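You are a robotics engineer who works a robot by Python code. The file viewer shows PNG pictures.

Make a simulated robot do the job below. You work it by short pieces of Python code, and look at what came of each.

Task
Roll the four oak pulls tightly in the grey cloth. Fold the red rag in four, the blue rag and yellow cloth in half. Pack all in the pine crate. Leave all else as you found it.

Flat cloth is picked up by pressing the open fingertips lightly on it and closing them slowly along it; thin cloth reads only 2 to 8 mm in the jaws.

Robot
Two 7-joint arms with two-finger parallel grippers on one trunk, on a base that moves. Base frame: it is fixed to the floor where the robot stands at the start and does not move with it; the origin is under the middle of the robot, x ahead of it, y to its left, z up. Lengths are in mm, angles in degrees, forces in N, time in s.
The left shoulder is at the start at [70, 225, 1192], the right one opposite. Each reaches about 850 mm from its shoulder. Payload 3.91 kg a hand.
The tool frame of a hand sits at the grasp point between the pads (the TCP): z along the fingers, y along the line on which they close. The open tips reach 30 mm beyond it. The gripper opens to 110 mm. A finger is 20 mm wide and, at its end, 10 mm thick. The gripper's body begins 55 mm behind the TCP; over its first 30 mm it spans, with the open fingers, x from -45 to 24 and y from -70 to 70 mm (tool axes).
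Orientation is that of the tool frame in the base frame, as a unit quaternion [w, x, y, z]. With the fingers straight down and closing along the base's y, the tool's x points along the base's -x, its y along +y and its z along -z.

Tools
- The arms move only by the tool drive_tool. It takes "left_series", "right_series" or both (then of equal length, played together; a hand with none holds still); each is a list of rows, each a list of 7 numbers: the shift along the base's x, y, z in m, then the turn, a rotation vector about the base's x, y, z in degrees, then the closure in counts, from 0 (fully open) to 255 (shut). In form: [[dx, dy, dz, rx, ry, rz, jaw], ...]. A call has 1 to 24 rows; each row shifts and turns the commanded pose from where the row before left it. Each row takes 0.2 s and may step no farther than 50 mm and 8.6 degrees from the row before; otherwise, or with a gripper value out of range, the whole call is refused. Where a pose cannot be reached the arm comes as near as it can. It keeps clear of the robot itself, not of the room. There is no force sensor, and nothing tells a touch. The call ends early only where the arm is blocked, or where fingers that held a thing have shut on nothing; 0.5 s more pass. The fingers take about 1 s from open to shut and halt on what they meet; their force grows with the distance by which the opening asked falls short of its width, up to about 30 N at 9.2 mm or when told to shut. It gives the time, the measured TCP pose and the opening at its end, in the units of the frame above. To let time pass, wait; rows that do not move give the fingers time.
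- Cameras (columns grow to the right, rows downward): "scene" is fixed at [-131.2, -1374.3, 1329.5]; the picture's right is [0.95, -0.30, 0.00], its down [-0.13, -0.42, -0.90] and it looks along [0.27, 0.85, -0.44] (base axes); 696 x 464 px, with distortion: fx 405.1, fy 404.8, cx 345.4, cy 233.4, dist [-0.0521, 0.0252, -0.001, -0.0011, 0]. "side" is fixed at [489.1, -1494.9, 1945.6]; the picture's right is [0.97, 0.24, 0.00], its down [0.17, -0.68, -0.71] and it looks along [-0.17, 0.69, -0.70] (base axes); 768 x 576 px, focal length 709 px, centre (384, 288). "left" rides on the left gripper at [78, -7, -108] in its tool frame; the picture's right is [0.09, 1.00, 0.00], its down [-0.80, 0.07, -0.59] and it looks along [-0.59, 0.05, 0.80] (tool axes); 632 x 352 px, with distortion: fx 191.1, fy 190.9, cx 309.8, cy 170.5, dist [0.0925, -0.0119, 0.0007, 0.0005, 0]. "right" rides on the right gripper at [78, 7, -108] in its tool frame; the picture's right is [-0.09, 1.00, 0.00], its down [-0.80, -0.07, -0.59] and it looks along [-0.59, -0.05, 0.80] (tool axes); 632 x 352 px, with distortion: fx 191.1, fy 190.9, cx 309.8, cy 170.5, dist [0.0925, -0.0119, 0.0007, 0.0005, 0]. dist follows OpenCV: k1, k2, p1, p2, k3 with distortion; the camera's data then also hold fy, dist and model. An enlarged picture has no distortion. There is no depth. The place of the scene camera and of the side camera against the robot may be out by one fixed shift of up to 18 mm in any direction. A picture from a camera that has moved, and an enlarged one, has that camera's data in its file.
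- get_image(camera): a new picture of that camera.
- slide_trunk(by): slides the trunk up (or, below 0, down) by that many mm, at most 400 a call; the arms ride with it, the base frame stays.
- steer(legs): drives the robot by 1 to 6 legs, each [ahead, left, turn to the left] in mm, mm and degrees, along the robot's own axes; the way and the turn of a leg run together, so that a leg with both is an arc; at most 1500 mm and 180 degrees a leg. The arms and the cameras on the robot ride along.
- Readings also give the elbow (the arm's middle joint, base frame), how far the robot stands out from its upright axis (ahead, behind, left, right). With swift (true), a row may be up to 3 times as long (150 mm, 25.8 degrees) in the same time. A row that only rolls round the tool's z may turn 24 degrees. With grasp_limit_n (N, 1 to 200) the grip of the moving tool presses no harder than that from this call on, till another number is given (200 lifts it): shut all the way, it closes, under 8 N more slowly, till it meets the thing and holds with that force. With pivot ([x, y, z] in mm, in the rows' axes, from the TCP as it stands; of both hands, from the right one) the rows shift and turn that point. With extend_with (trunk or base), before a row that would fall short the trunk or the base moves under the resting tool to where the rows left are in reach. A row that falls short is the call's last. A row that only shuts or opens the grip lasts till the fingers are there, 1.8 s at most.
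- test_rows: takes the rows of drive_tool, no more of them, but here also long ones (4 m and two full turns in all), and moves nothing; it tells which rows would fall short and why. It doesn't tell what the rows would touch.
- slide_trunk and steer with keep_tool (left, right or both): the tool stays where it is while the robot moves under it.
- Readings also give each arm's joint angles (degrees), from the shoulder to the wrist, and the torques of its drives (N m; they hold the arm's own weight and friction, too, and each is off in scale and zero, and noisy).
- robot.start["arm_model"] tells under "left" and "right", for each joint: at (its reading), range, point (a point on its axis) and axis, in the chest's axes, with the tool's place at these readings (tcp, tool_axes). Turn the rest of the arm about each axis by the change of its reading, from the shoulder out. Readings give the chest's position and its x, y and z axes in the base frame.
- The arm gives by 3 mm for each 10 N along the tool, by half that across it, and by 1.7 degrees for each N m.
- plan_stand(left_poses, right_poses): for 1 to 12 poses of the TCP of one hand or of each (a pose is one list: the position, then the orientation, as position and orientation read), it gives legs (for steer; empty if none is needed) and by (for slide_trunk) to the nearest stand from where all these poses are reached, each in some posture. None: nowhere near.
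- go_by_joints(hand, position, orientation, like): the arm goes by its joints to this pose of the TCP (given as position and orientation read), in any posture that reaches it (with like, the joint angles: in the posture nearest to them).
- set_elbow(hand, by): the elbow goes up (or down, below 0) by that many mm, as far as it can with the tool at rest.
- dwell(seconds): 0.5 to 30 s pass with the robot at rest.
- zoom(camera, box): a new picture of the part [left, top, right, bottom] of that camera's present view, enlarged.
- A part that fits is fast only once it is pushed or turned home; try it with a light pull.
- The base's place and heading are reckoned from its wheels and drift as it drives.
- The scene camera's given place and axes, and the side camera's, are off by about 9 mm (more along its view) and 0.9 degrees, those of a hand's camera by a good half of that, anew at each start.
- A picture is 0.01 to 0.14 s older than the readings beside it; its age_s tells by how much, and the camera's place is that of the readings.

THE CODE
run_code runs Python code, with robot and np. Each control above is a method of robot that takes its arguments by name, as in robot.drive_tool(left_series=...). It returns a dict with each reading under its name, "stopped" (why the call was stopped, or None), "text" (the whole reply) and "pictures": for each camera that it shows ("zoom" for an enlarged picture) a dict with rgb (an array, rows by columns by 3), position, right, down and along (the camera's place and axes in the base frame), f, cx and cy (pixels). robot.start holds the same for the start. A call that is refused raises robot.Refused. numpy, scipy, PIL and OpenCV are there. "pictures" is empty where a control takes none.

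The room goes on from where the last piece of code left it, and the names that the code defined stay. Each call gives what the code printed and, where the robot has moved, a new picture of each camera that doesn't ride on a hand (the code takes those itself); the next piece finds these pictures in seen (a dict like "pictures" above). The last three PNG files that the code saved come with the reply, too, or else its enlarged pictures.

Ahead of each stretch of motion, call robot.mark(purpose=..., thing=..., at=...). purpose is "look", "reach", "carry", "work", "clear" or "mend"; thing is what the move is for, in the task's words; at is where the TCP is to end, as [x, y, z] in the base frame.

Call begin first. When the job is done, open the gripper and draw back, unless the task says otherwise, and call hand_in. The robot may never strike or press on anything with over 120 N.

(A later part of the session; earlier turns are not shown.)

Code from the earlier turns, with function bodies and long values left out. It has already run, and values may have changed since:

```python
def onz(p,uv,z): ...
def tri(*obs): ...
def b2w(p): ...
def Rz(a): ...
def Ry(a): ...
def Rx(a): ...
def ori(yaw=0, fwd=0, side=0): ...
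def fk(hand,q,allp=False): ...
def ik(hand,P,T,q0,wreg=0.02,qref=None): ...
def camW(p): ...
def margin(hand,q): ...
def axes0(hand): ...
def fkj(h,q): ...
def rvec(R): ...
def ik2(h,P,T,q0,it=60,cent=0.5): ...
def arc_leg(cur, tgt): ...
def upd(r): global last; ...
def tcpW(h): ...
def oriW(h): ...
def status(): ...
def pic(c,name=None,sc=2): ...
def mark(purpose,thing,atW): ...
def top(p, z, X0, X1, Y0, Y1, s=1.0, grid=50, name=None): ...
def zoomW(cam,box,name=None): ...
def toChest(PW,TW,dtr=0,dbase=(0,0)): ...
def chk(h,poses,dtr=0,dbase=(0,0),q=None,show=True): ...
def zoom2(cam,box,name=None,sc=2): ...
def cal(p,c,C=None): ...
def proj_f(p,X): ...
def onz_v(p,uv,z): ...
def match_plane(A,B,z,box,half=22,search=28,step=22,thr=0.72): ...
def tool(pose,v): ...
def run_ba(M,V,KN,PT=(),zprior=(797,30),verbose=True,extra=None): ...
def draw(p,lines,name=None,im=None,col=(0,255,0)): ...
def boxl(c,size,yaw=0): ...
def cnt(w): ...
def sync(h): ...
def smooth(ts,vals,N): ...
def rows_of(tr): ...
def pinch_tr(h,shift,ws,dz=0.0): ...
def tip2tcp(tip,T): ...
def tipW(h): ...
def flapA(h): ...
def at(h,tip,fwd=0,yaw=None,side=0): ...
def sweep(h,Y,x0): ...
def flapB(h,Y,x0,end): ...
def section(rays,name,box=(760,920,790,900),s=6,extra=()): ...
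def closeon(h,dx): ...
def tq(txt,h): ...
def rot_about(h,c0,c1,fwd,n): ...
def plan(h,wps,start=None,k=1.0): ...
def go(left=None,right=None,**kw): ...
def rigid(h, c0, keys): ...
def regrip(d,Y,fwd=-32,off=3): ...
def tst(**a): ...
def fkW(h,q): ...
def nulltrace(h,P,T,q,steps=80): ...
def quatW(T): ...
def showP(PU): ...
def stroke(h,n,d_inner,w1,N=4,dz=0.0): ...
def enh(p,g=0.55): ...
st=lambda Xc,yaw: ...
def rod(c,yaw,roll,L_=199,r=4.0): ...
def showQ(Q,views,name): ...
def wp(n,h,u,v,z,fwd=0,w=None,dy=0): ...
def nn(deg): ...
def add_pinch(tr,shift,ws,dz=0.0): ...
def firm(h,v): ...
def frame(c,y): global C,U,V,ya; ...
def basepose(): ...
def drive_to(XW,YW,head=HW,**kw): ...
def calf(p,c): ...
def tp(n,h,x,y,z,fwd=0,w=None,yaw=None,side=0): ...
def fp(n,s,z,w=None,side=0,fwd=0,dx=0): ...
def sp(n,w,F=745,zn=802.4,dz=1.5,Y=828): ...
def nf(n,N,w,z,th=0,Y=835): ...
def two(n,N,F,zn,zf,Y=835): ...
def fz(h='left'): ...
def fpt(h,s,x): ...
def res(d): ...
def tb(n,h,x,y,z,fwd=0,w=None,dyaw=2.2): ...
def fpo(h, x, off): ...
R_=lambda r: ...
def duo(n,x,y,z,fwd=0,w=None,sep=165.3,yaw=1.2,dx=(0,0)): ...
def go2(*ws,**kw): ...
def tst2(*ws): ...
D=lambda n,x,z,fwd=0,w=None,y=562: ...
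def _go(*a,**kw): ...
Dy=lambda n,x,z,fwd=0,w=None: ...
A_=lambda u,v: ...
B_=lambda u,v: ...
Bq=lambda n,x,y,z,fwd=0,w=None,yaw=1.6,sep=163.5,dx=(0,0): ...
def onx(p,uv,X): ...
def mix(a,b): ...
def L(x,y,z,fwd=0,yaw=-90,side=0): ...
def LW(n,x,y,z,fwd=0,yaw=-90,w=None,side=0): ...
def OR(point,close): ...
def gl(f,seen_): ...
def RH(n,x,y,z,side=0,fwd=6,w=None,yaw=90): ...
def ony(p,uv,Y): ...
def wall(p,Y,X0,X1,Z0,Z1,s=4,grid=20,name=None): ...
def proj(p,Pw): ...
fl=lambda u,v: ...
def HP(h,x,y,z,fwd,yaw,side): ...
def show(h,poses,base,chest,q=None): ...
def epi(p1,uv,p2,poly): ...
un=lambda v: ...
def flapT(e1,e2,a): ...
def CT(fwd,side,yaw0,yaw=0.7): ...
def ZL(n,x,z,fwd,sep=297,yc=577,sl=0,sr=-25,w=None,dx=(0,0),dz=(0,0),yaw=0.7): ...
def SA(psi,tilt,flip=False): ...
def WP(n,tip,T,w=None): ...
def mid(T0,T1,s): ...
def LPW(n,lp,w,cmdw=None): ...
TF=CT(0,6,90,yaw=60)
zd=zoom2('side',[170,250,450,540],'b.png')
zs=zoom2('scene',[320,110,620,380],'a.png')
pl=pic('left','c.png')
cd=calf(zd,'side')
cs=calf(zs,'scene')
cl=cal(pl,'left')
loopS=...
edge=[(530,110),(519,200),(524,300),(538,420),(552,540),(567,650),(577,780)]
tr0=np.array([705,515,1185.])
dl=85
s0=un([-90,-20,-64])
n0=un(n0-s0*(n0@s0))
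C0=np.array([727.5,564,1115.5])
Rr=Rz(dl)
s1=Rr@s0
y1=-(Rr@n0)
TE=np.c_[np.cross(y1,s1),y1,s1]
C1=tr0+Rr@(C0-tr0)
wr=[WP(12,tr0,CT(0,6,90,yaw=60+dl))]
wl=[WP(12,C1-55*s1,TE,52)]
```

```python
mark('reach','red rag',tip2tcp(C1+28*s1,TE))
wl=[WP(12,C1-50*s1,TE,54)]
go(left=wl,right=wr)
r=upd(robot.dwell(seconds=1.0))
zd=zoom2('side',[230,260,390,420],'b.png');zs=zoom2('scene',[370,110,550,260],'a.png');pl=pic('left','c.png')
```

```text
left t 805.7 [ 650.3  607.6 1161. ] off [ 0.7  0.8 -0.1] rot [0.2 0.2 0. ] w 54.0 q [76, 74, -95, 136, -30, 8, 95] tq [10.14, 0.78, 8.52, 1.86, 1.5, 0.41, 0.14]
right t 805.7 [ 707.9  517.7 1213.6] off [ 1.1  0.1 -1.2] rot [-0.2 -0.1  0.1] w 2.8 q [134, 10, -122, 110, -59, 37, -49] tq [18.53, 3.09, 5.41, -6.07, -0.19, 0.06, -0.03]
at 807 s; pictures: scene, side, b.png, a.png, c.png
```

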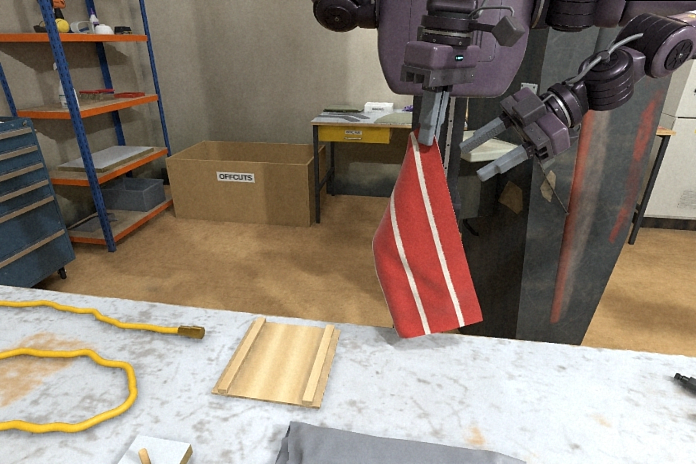

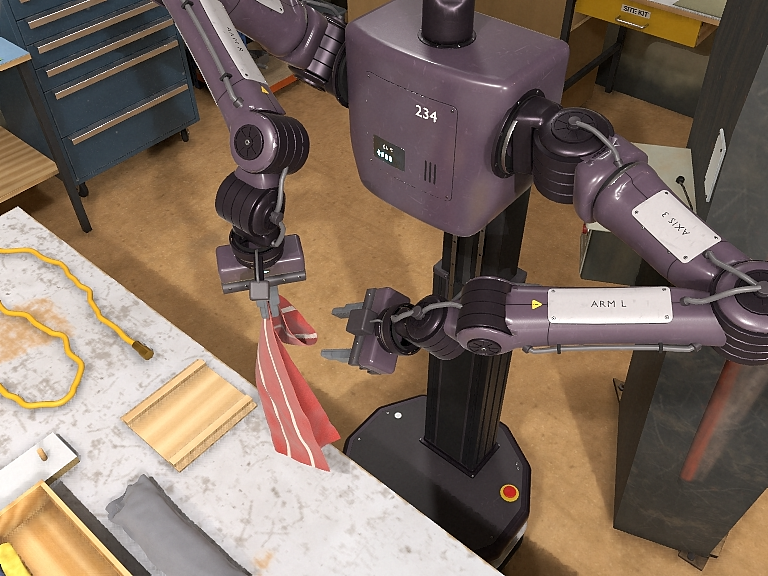

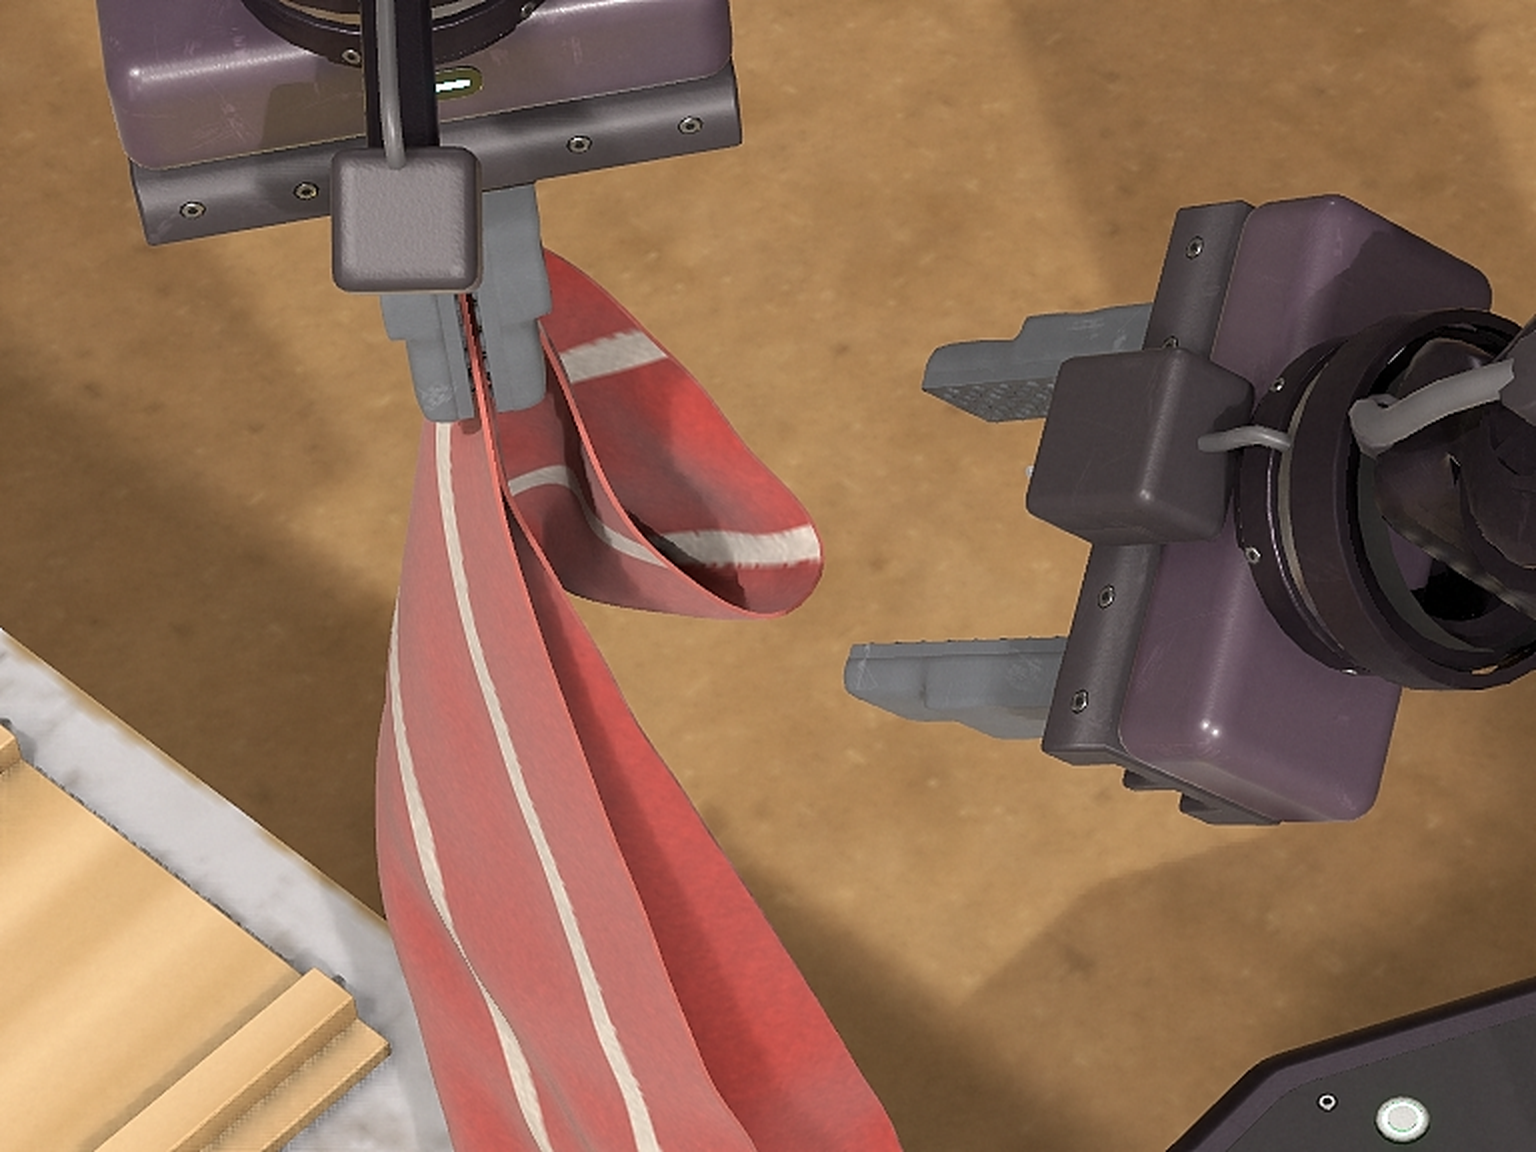

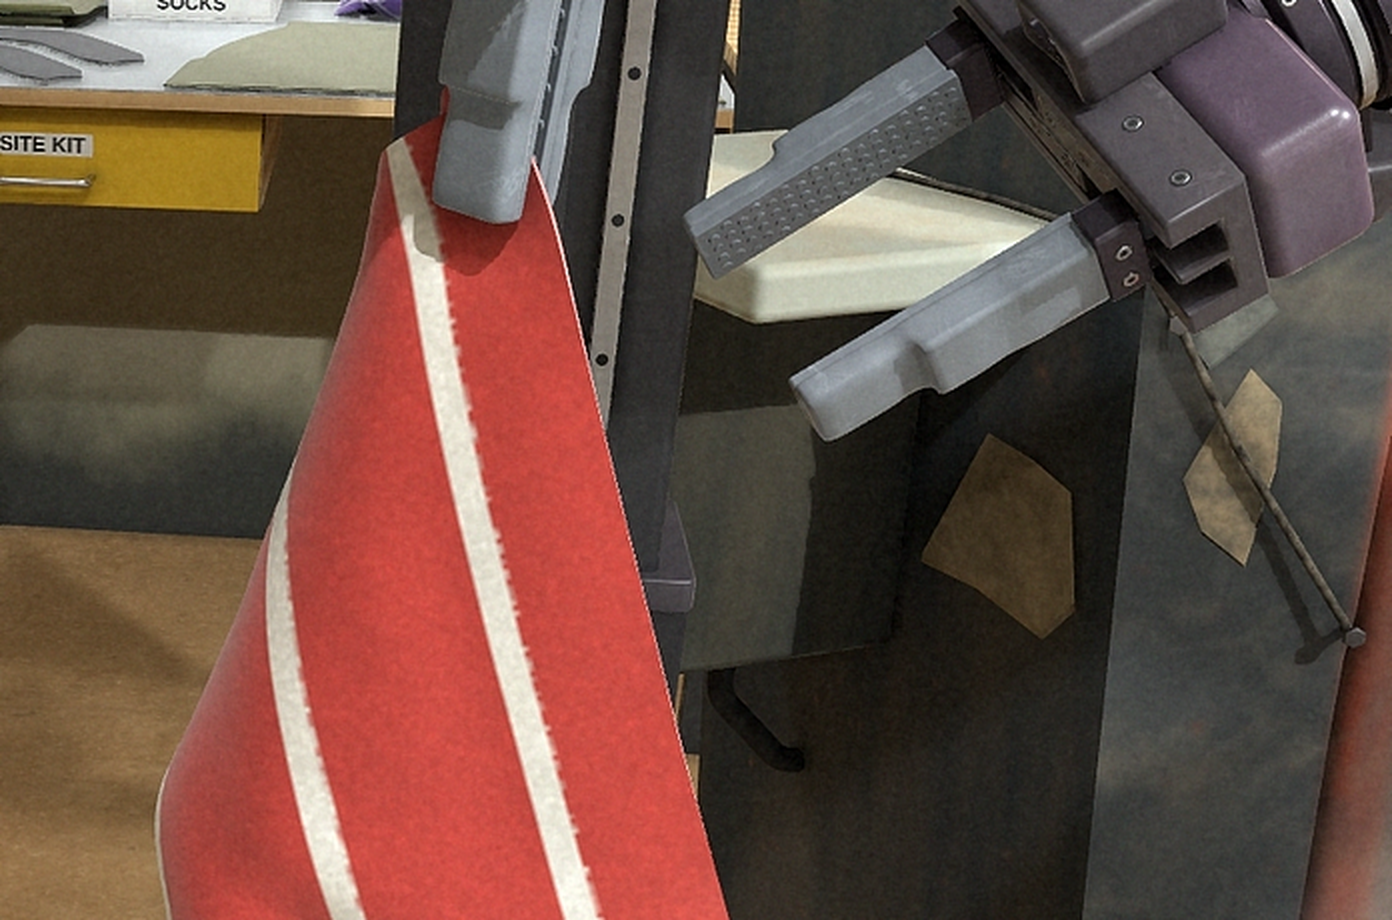

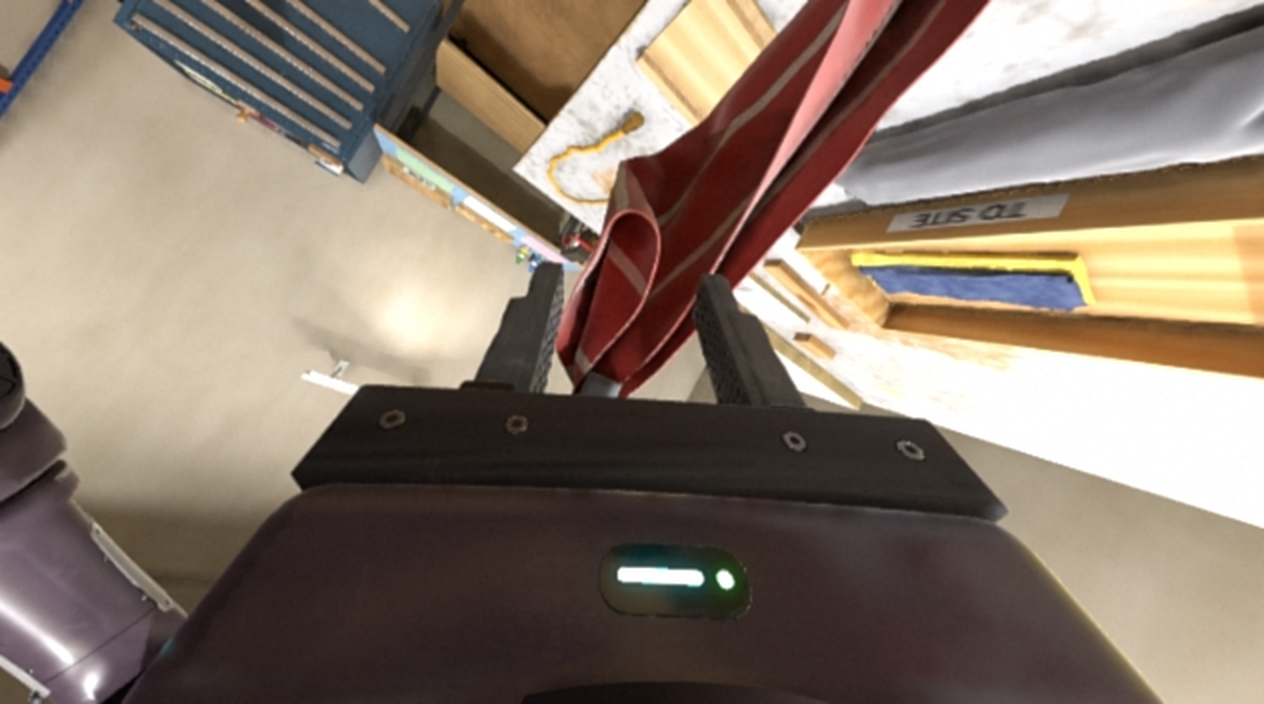

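```python
zl=zoom2('left',[250,70,380,200],'a.png');czl=cal(zl,'left');cd=calf(zd,'side');print(zl['rgb'].shape)
```

```text
(702, 1264, 3)
at 807 s; pictures: a.png
```

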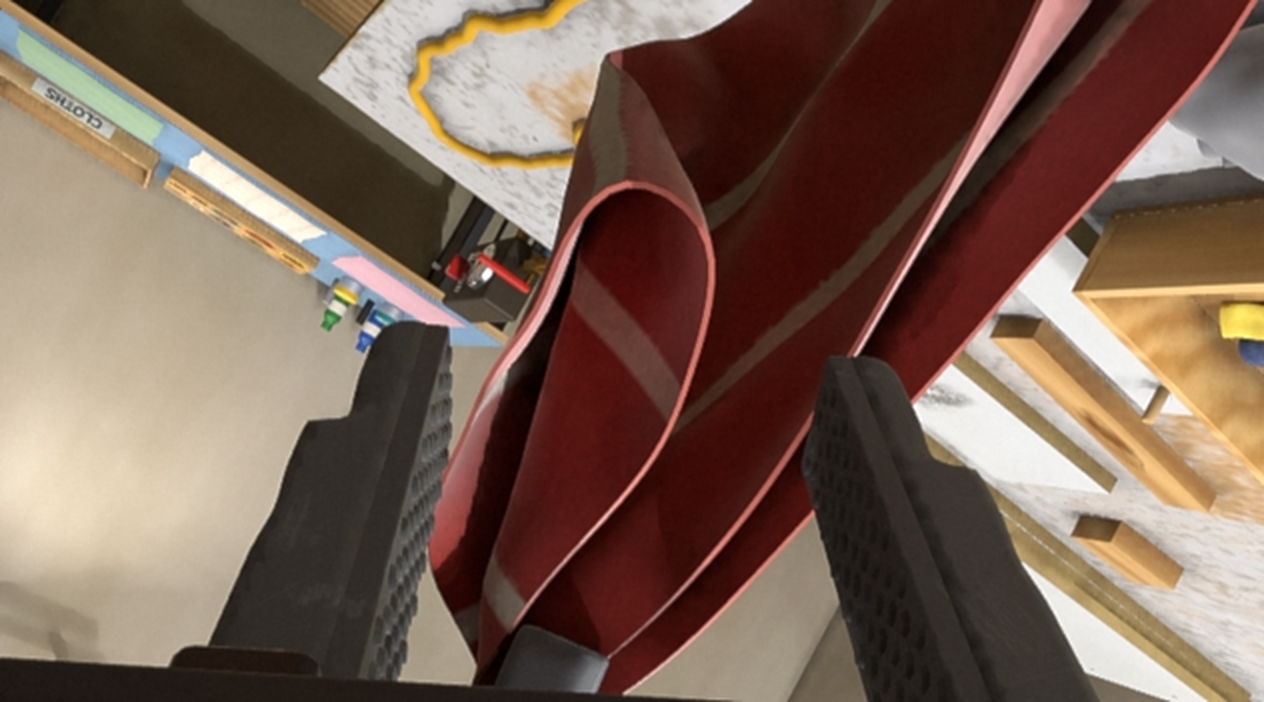

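```python
rimL=[(470,620),(432,555),(445,470),(490,385),(535,310),(580,220),(605,192),(630,184),(665,192),(695,220),(711,265),(705,330),(678,405),(650,465),(570,555),(515,625)]
TT=oriW('left');tp0=tipW('left')
def inT(x): return np.round(TT.T@(np.array(x)-tp0),1)
print('s3',inT(tri((cd,(820,543)),(czl,(610,188)))[0]),tri((cd,(820,543)),(czl,(610,188)))[1])
print('s2',inT(tri((cd,(655,342)),(czl,(487,390)))[0]),'s4',inT(tri((cd,(663,555)),(czl,(678,405)))[0]))
for uv in [(700,395),(760,468),(800,505),(821,570),(805,602),(770,615),(730,603),(690,578)]:
    x,r,u=epi(cd,uv,czl,rimL[:8] if uv[1]<520 else rimL[6:]);print(uv,inT(x),r,u)
print('kink',inT(onz(czl,(612,56),1037)))
for uv in [(870,335),(930,230),(800,440)]:
    x,r,u=epi(czl,uv,cd,[(480,400),(510,505),(560,580),(640,720),(760,900),(860,1070)]);print('open edge',inT(x),r,u)
```

```text
s3 [14.4 -3.5 50.9] [0.21305100089790233, 0.21305100089770646]
s2 [-34.3 -28.3  59.1] s4 [-26.4  14.   46.6]
(700, 395) [-25.4 -22.7  51.1] 0.04 [496. 376.]
(760, 468) [ -5.6 -13.6  51.2] 0.06 [546. 288.]
(800, 505) [ 5.9 -9.3 49.8] 0.01 [573. 234.]
(821, 570) [15.6  2.1 49.7] 0.01 [640. 186.]
(805, 602) [12.6 10.4 48. ] 0.0 [685. 211.]
(770, 615) [ 3.5 16.4 46.4] 0.11 [711. 265.]
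(730, 603) [-5.9 17.1 48.1] 0.01 [707. 309.]
(690, 578) [ 4.9  6.5 81.4] 0.01 [651. 189.]
kink [  9.4  -1.2 176.1]
open edge [-10.6  50.7  52.6] 0.23 [658. 747.]
open edge [ 9.1 59.  58.9] 0.16 [703. 814.]
open edge [-31.9  40.3  46. ] 0.1 [610. 668.]
at 807 s; pictures: none, as the robot has not moved
```

```python
tipE=tp0+TT@np.array([3,2.5,77])
mark('reach','red rag',tip2tcp(tipE,TE))
go(left=[WP(2,tp0+TT@np.array([3,2.5,40]),TE,50),WP(3,tipE,TE,45),WP(5,tipE,TE,0)])
zd=zoom2('side',[230,260,390,420],'b.png');zl=zoom2('left',[250,70,380,200],'a.png')
```

```text
left t 811.0 [ 659.5  547.3 1113.3] off [ 1.   0.  -0.5] rot [-0.2  0.3 -0.1] w 2.8 q [72, 58, -100, 128, -23, -1, 93] tq [11.2, 2.17, 9.21, 3.54, 1.51, 0.24, 0.05]
at 812 s; pictures: scene, side, b.png, a.png
```

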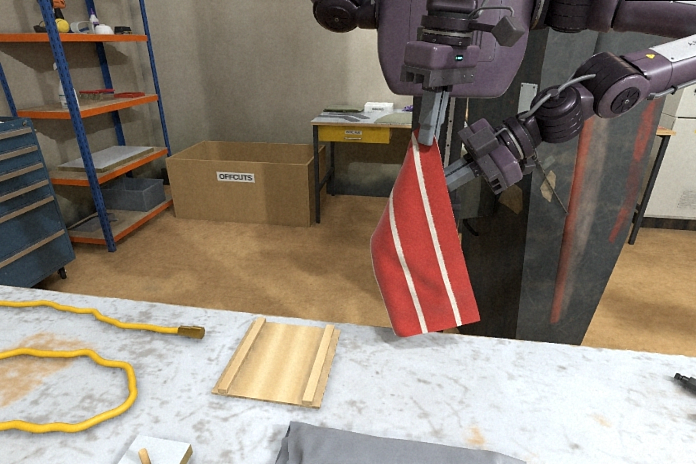

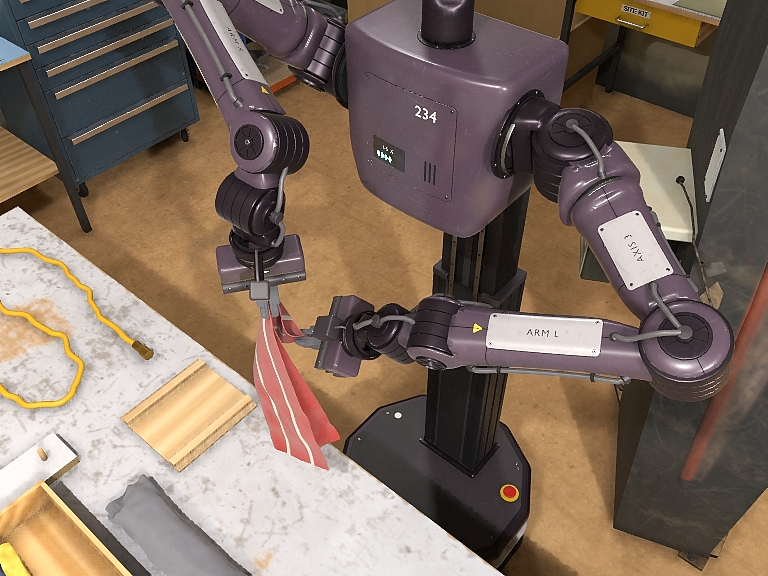

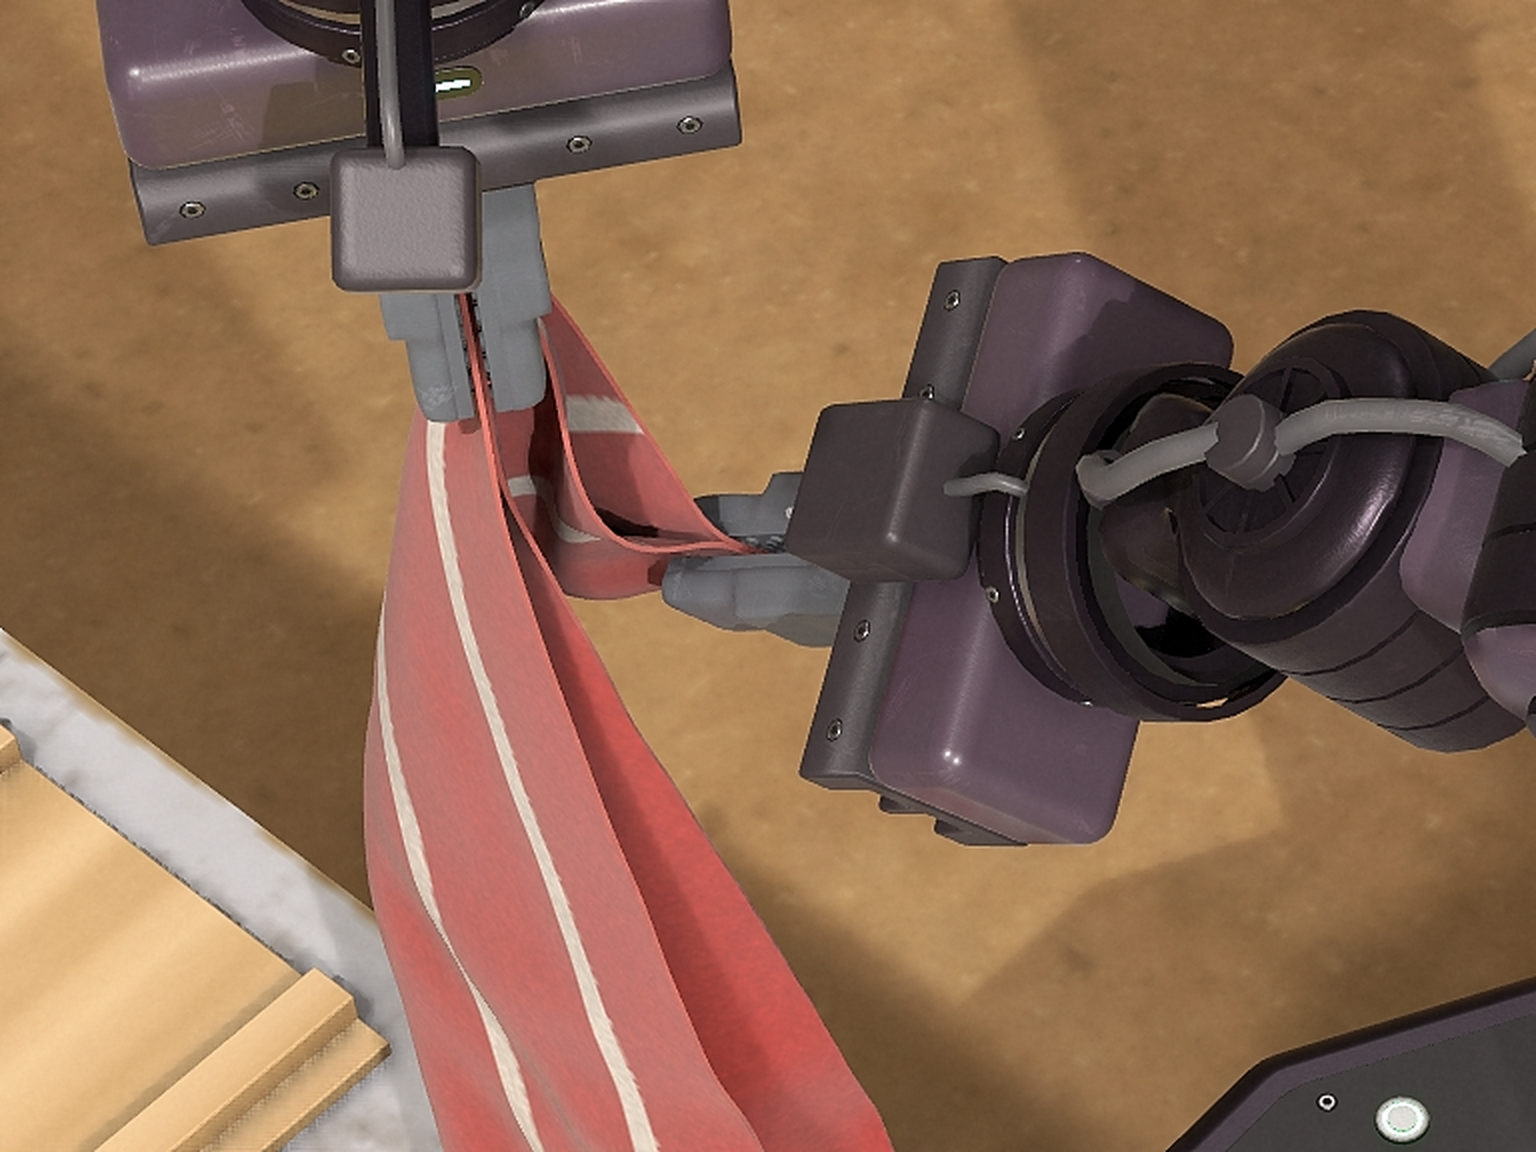

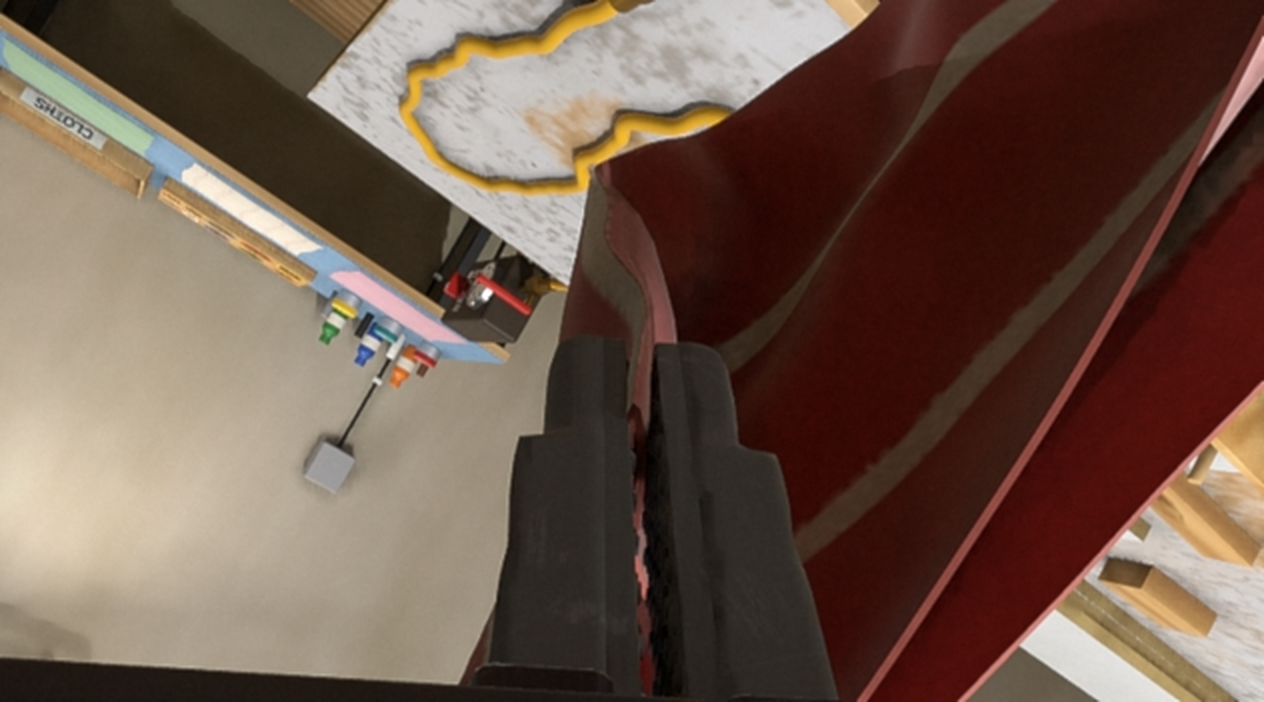

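```python
from scipy.spatial import cKDTree
def boxpts(x0,x1,y0,y1,z0,z1,s=9):
    g=[np.linspace(a,b,max(2,int((b-a)/s)+1)) for a,b in((x0,x1),(y0,y1),(z0,z1))];return np.array(np.meshgrid(*g)).reshape(3,-1).T
HAND=np.vstack([boxpts(-10,10,-12,12,-55,30),boxpts(-24,24,-70,70,-85,-55),boxpts(-28,28,-66,66,-115,-85),boxpts(-52,-24,-22,22,-112,-58),boxpts(62,100,-22,22,-128,-90),boxpts(-40,40,-40,40,-200,-115)])
def clear(wl,wr):
    a=plan('left',wl);b=plan('right',wr);out=[]
    for (P,T,_),(Q,U,_) in zip(a,b):
        d=cKDTree(HAND@T.T+P).query(HAND@U.T+Q)[0].min();out.append((round(d),round(np.linalg.norm(P+30*T[:,2]-Q-30*U[:,2]))))
    return out
TLf=CT(4,-6,-90,yaw=1.2)
wl=[WP(11,(692,585,1108),mid(TE,TLf,.3)),WP(9,(700,637,1190),TLf)]
wr=[WP(11,(704,516,1187),CT(2,14,90,yaw=58)),WP(9,(702.5,517,1190),CT(4,28,90,yaw=1.2))]
print(clear(wl,wr));go(left=wl,right=wr,test=True)
```

```text
[(47, 99), (49, 98), (51, 97), (53, 97), (56, 96), (59, 97), (61, 97), (62, 98), (63, 100), (67, 102), (70, 104), (72, 106), (74, 106), (77, 106), (77, 105), (75, 106), (74, 107), (73, 110), (73, 114), (73, 118), (73, 120)]
left rows 23 max step 12.4 mm 5.5 deg
right rows 23 max step 1.6 mm 8.2 deg
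  own ik left min margin 9 max err 0.0 [ 119.   36. -104.  122.  -74.   18.   87.]
  own ik right min margin 16 max err 0.0 [106.  51. -97. 126. -59.  14.  80.]
every row is in reach
at 812 s; pictures: scene, side
```

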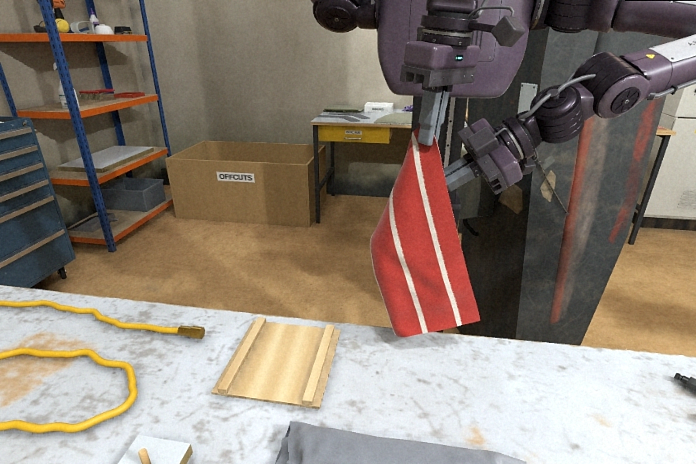

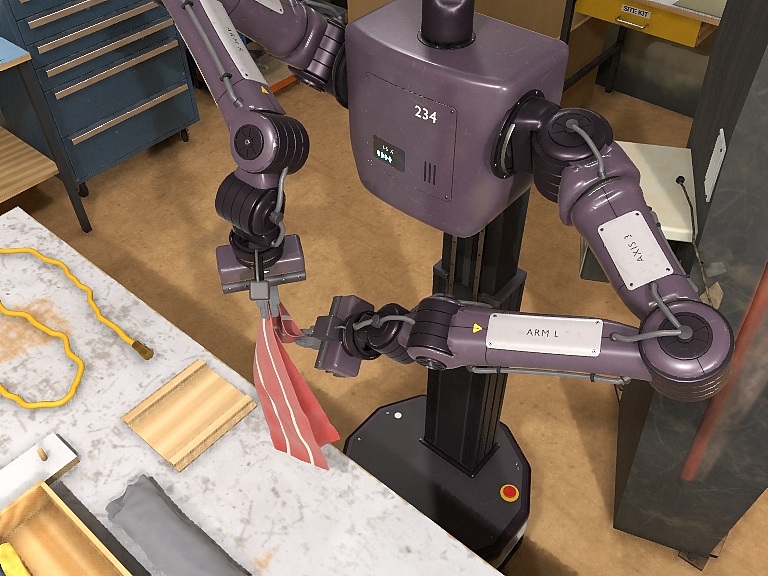

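```python
mark('carry','red rag',(700,577,1218))
go(left=wl,right=wr)
zs=zoom2('scene',[340,80,620,350],'a.png');zd=zoom2('side',[210,260,450,500],'b.png');pl=pic('left','c.png')
```

```text
left t 817.4 [ 698.7  639.5 1219.7] off [ 0.9 -0.6 -0.1] rot [0.  0.  0.1] w 2.8 q [120, 37, -105, 124, -73, 18, 88] tq [13.52, -0.22, 8.62, -2.9, 0.22, -0.22, -0.04]
right t 817.4 [ 701.3  502.6 1215.8] off [ 0.4 -0.3 -0.6] rot [0.  0.3 0.3] w 2.8 q [110, 50, -102, 127, -56, 15, 82] tq [16.77, -0.57, 7.76, -3.17, 1.3, -0.01, 0.0]
at 818 s; pictures: scene, side, a.png, b.png, c.png
```

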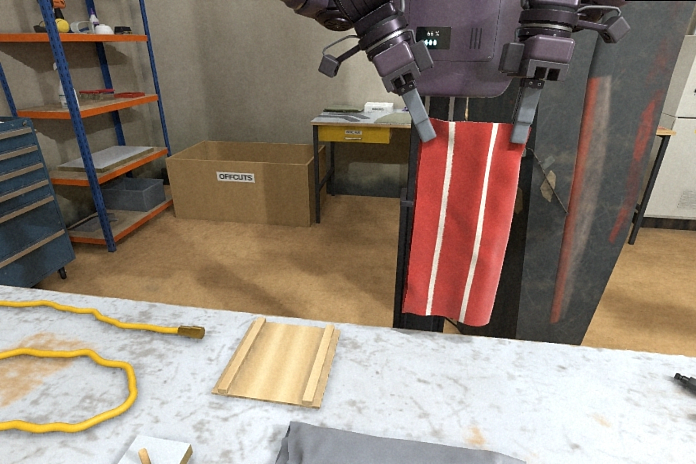

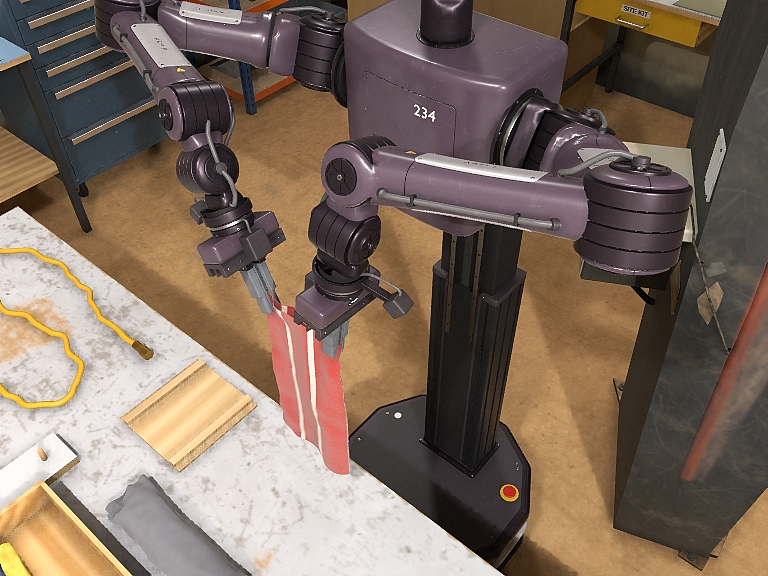

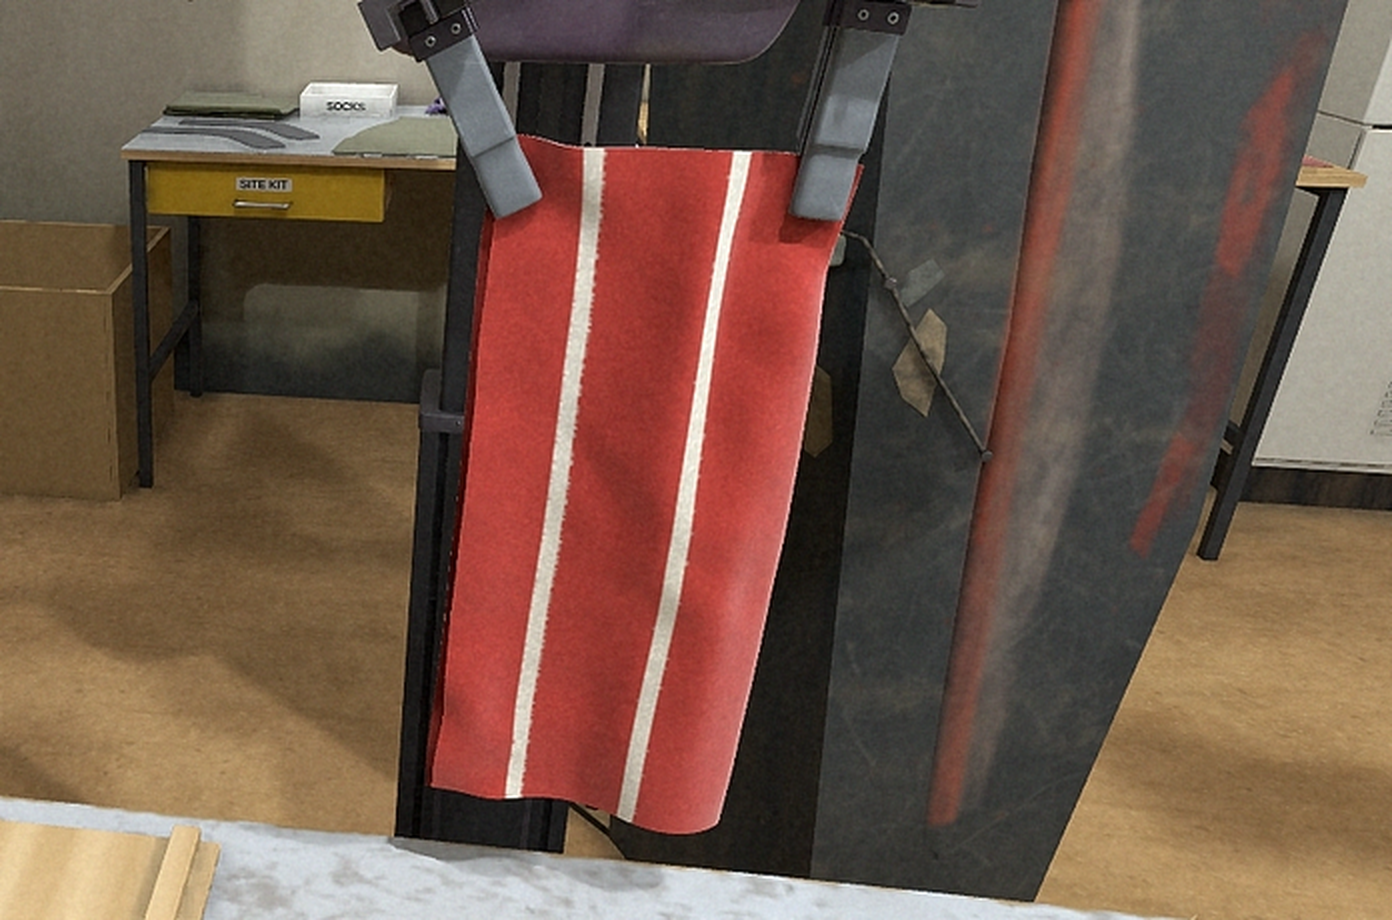

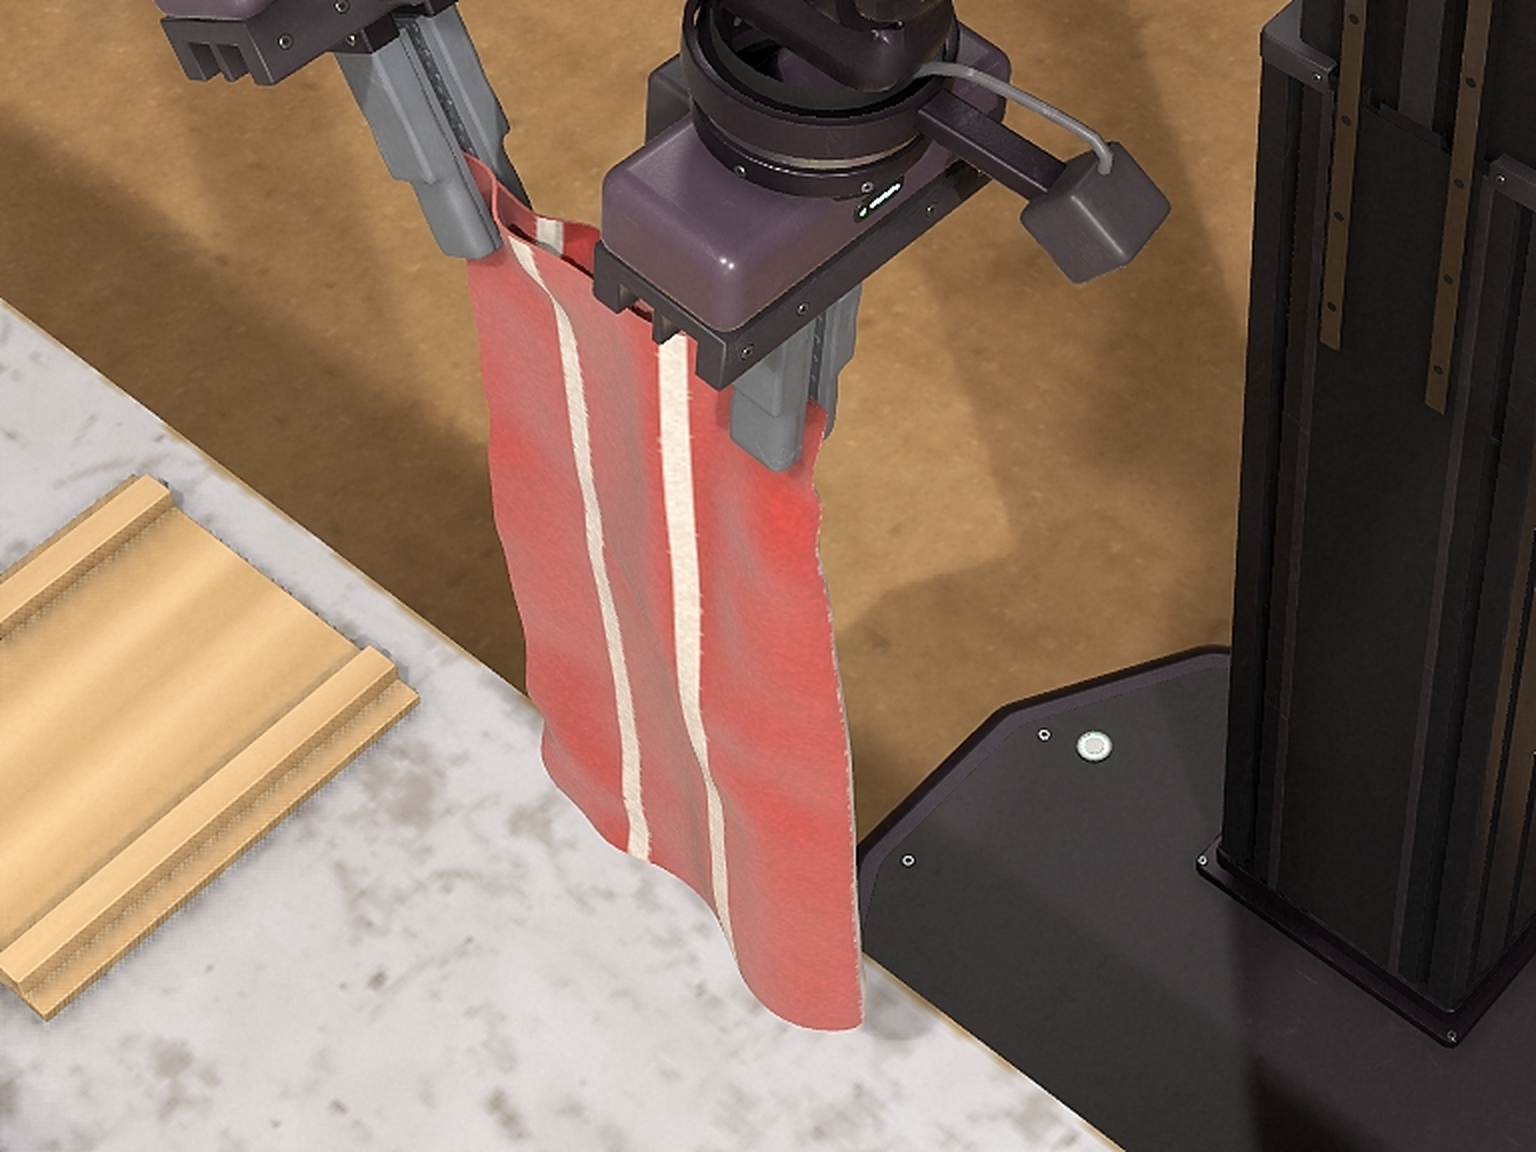

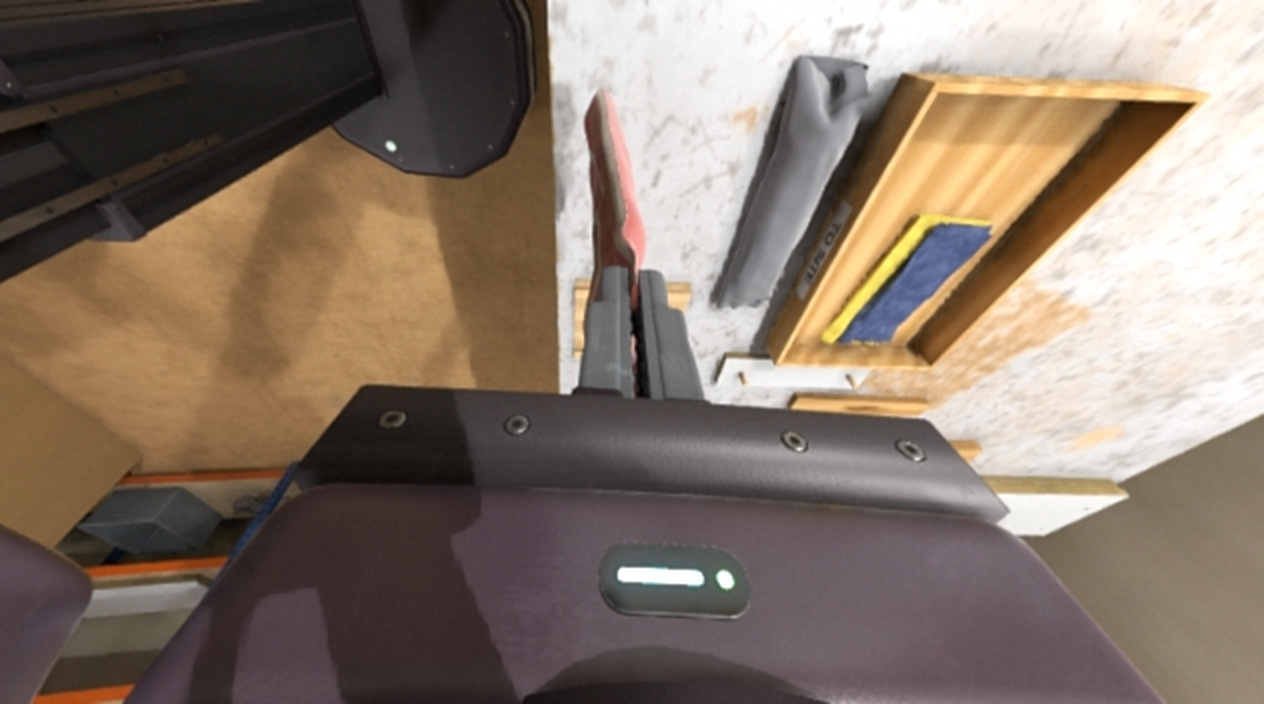

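```python
cs=calf(zs,'scene');cd=calf(zd,'side')
for n,uv in dict(topL=(862,167),midL=(795,500),botL=(718,825),botR=(432,787),midR=(468,450),topR=(517,135),top=(660,148)).items(): print(n,np.round(onx(cs,uv,701)))
print(tri((cd,(640,858)),(cs,(513,797))),tri((cd,(862,1020)),(cs,(718,825))))
def Z2(n,x,z,fwd,sep=123,yc=577,sl=-5,sr=28,w=None,dx=(0,0),dz=(0,0),yaw=1.2): return ZL(n,x,z,fwd,sep=sep,yc=yc,sl=sl,sr=sr,w=w,dx=dx,dz=dz,yaw=yaw)
lay=[Z2(5,1110,1165,12),Z2(3,1140,1108,14),Z2(8,1312,942,34),Z2(3,1255,935,33),Z2(3,1205,895,32),Z2(3,1176,826,32)]
b=b2w([last['robot x, y, heading'][0],last['robot x, y, heading'][1],0])
for dtr in (0,-65,-110):
    print('dtr',dtr)
    for h in('left','right'): chk(h,[(w[h][1],w[h][2]) for w in lay],dtr=dtr,dbase=(575-b[0],560-b[1]))
```

```text
topL [ 701.  656. 1209.]
midL [ 701.  655. 1059.]
botL [701. 648. 874.]
botR [701. 501. 879.]
midR [ 701.  506. 1073.]
topR [ 701.  516. 1218.]
top [ 701.  575. 1214.]
(array([702.28610523, 543.25887657, 879.24916619]), [0.5068844640083887, 0.5068844640083808]) (array([696.67681209, 647.66176498, 872.60011241]), [2.2634423265638874, 2.263442326564027])
dtr 0
left [1102.  641. 1194.] err 0 worst 0 margin 17 [ 114.   25. -112.   97.  -67.   11.   73.] elbow [324. 338. 110.]
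left [1131.  641. 1137.] err 0 worst 0 margin 18 [ 103.   24. -109.   90.  -66.    1.   66.] elbow [342. 332.  58.]
left [1294.  641.  967.] err 0 worst 0 margin 30 [ 69.   7. -93.  38. -36. -19.  21.] elbow [ 346.  244. -110.]
left [1237.  641.  960.] err 0 worst 0 margin 41 [ 59.  18. -78.  60. -37. -36.  14.] elbow [ 317.  303. -148.]
left [1188.  641.  920.] err 0 worst 0 margin 45 [ 49.  22. -74.  68. -32. -41.   9.] elbow [ 285.  322. -183.]
left [1159.  641.  851.] err 0 worst 0 margin 43 [ 41.  20. -75.  62. -19. -39.  -1.] elbow [ 260.  310. -215.]
right [1106.  501. 1191.] err 0 worst 0 margin 26 [ 97.  44. -96. 101. -58.  10.  58.] elbow [ 295. -415.   29.]
right [1135.  501. 1134.] err 0 worst 0 margin 29 [ 87.  41. -92.  93. -55.   4.  49.] elbow [ 306. -403.  -13.]
right [1299.  501.  964.] err 0 worst 0 margin 32 [ 64.  13. -86.  34. -29.   8.   8.] elbow [ 335. -271. -126.]
right [1242.  501.  957.] err 0 worst 0 margin 48 [ 55.  25. -74.  57. -32.  -6.   4.] elbow [ 300. -331. -155.]
right [1193.  501.  917.] err 0 worst 0 margin 51 [ 45.  28. -69.  65. -29. -11.  -0.] elbow [ 266. -347. -186.]
right [1164.  501.  848.] err 0 worst 0 margin 47 [ 38.  24. -68.  57. -22.  -8.  -9.] elbow [ 245. -327. -217.]
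dtr -65
left [1102.  641. 1194.] err 0 worst 0 margin 15 [ 124.   24. -113.   96.  -69.   20.   73.] elbow [304. 332. 152.]
left [1131.  641. 1137.] err 0 worst 0 margin 17 [ 114.   23. -112.   91.  -67.   10.   69.] elbow [329. 329. 107.]
left [1294.  641.  967.] err 0 worst 0 margin 35 [ 77.  12. -96.  50. -43. -19.  30.] elbow [356. 270. -69.]
left [1237.  641.  960.] err 0 worst 0 margin 36 [ 66.  21. -80.  68. -48. -36.  25.] elbow [ 330.  319. -112.]
left [1188.  641.  920.] err 0 worst 0 margin 39 [ 56.  26. -75.  77. -45. -43.  21.] elbow [ 301.  340. -152.]
left [1159.  641.  851.] err 0 worst 0 margin 48 [ 47.  25. -76.  75. -31. -44.  10.] elbow [ 273.  339. -188.]
right [1106.  501. 1191.] err 0 worst 0 margin 23 [107.  43. -97. 101. -61.  17.  63.] elbow [ 289. -412.   69.]
right [1135.  501. 1134.] err 0 worst 0 margin 26 [ 98.  41. -95.  96. -58.  11.  55.] elbow [ 303. -405.   32.]
right [1299.  501.  964.] err 0 worst 0 margin 44 [ 71.  21. -88.  49. -33.   4.  15.] elbow [ 338. -310.  -93.]
right [1242.  501.  957.] err 0 worst 0 margin 47 [ 61.  30. -76.  68. -37.  -9.  12.] elbow [ 305. -356. -124.]
right [1193.  501.  917.] err 0 worst 0 margin 49 [ 51.  34. -71.  76. -35. -14.   9.] elbow [ 273. -374. -157.]
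right [1164.  501.  848.] err 0 worst 0 margin 55 [ 41.  32. -69.  72. -27. -14.  -0.] elbow [ 248. -364. -192.]
dtr -110
left [1102.  641. 1194.] err 0 worst 0 margin 14 [ 130.   22. -114.   94.  -70.   27.   72.] elbow [288. 325. 178.]
left [1131.  641. 1137.] err 0 worst 0 margin 16 [ 120.   22. -113.   91.  -68.   17.   69.] elbow [316. 324. 138.]
left [1294.  641.  967.] err 0 worst 0 margin 36 [ 83.  14. -98.  55. -48. -18.  36.] elbow [360. 279. -38.]
left [1237.  641.  960.] err 0 worst 0 margin 29 [ 73.  23. -82.  72. -55. -33.  33.] elbow [339. 325. -81.]
left [1188.  641.  920.] err 0 worst 0 margin 31 [ 64.  27. -78.  81. -53. -41.  32.] elbow [ 316.  347. -119.]
left [1159.  641.  851.] err 0 worst 0 margin 44 [ 53.  28. -77.  81. -40. -45.  21.] elbow [ 287.  351. -162.]
right [1106.  501. 1191.] err 0 worst 0 margin 21 [114.  42. -98. 100. -63.  23.  64.] elbow [ 283. -407.   96.]
right [1135.  501. 1134.] err 0 worst 0 margin 24 [105.  41. -97.  96. -60.  16.  58.] elbow [ 299. -402.   62.]
right [1299.  501.  964.] err 0 worst 0 margin 47 [ 76.  24. -89.  56. -37.   3.  20.] elbow [ 340. -326.  -68.]
right [1242.  501.  957.] err 0 worst 0 margin 43 [ 66.  33. -77.  73. -41.  -9.  18.] elbow [ 309. -368. -100.]
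right [1193.  501.  917.] err 0 worst 0 margin 45 [ 56.  37. -72.  82. -39. -15.  15.] elbow [ 280. -387. -133.]
right [1164.  501.  848.] err 0 worst 0 margin 53 [ 46.  36. -70.  80. -31. -16.   7.] elbow [ 254. -382. -171.]
at 818 s; pictures: none, as the robot has not moved
```

```python
mark('carry','red rag',(972,580,1218))
drive_to(574,548,head=-114.3)
print(tipW('left'),tipW('right'))
pl=pic('left','a.png');pr=pic('right','b.png')
```

```text
leg [270.2  -3.2   0. ]
t 820.4 stopped None baseW [574.  545.9] head -114.4 chest z 1398.0
left [ 971.3  642.2 1219. ] z [ 0.069 -0.103 -0.992] y [0.997 0.023 0.067] w 2.8 q [120.2, 37.1, -105.0, 124.0, -73.1, 17.8, 88.0]
right [ 973.6  504.9 1215. ] z [ 0.049  0.47  -0.882] y [-0.998 -0.017 -0.065] w 2.8 q [110.5, 49.9, -101.7, 127.4, -56.3, 14.0, 82.6]
[ 973.41403859  639.15734613 1189.23066202] [ 975.04413024  519.0034293  1188.55356017]
at 822 s; pictures: scene, side, a.png, b.png
```

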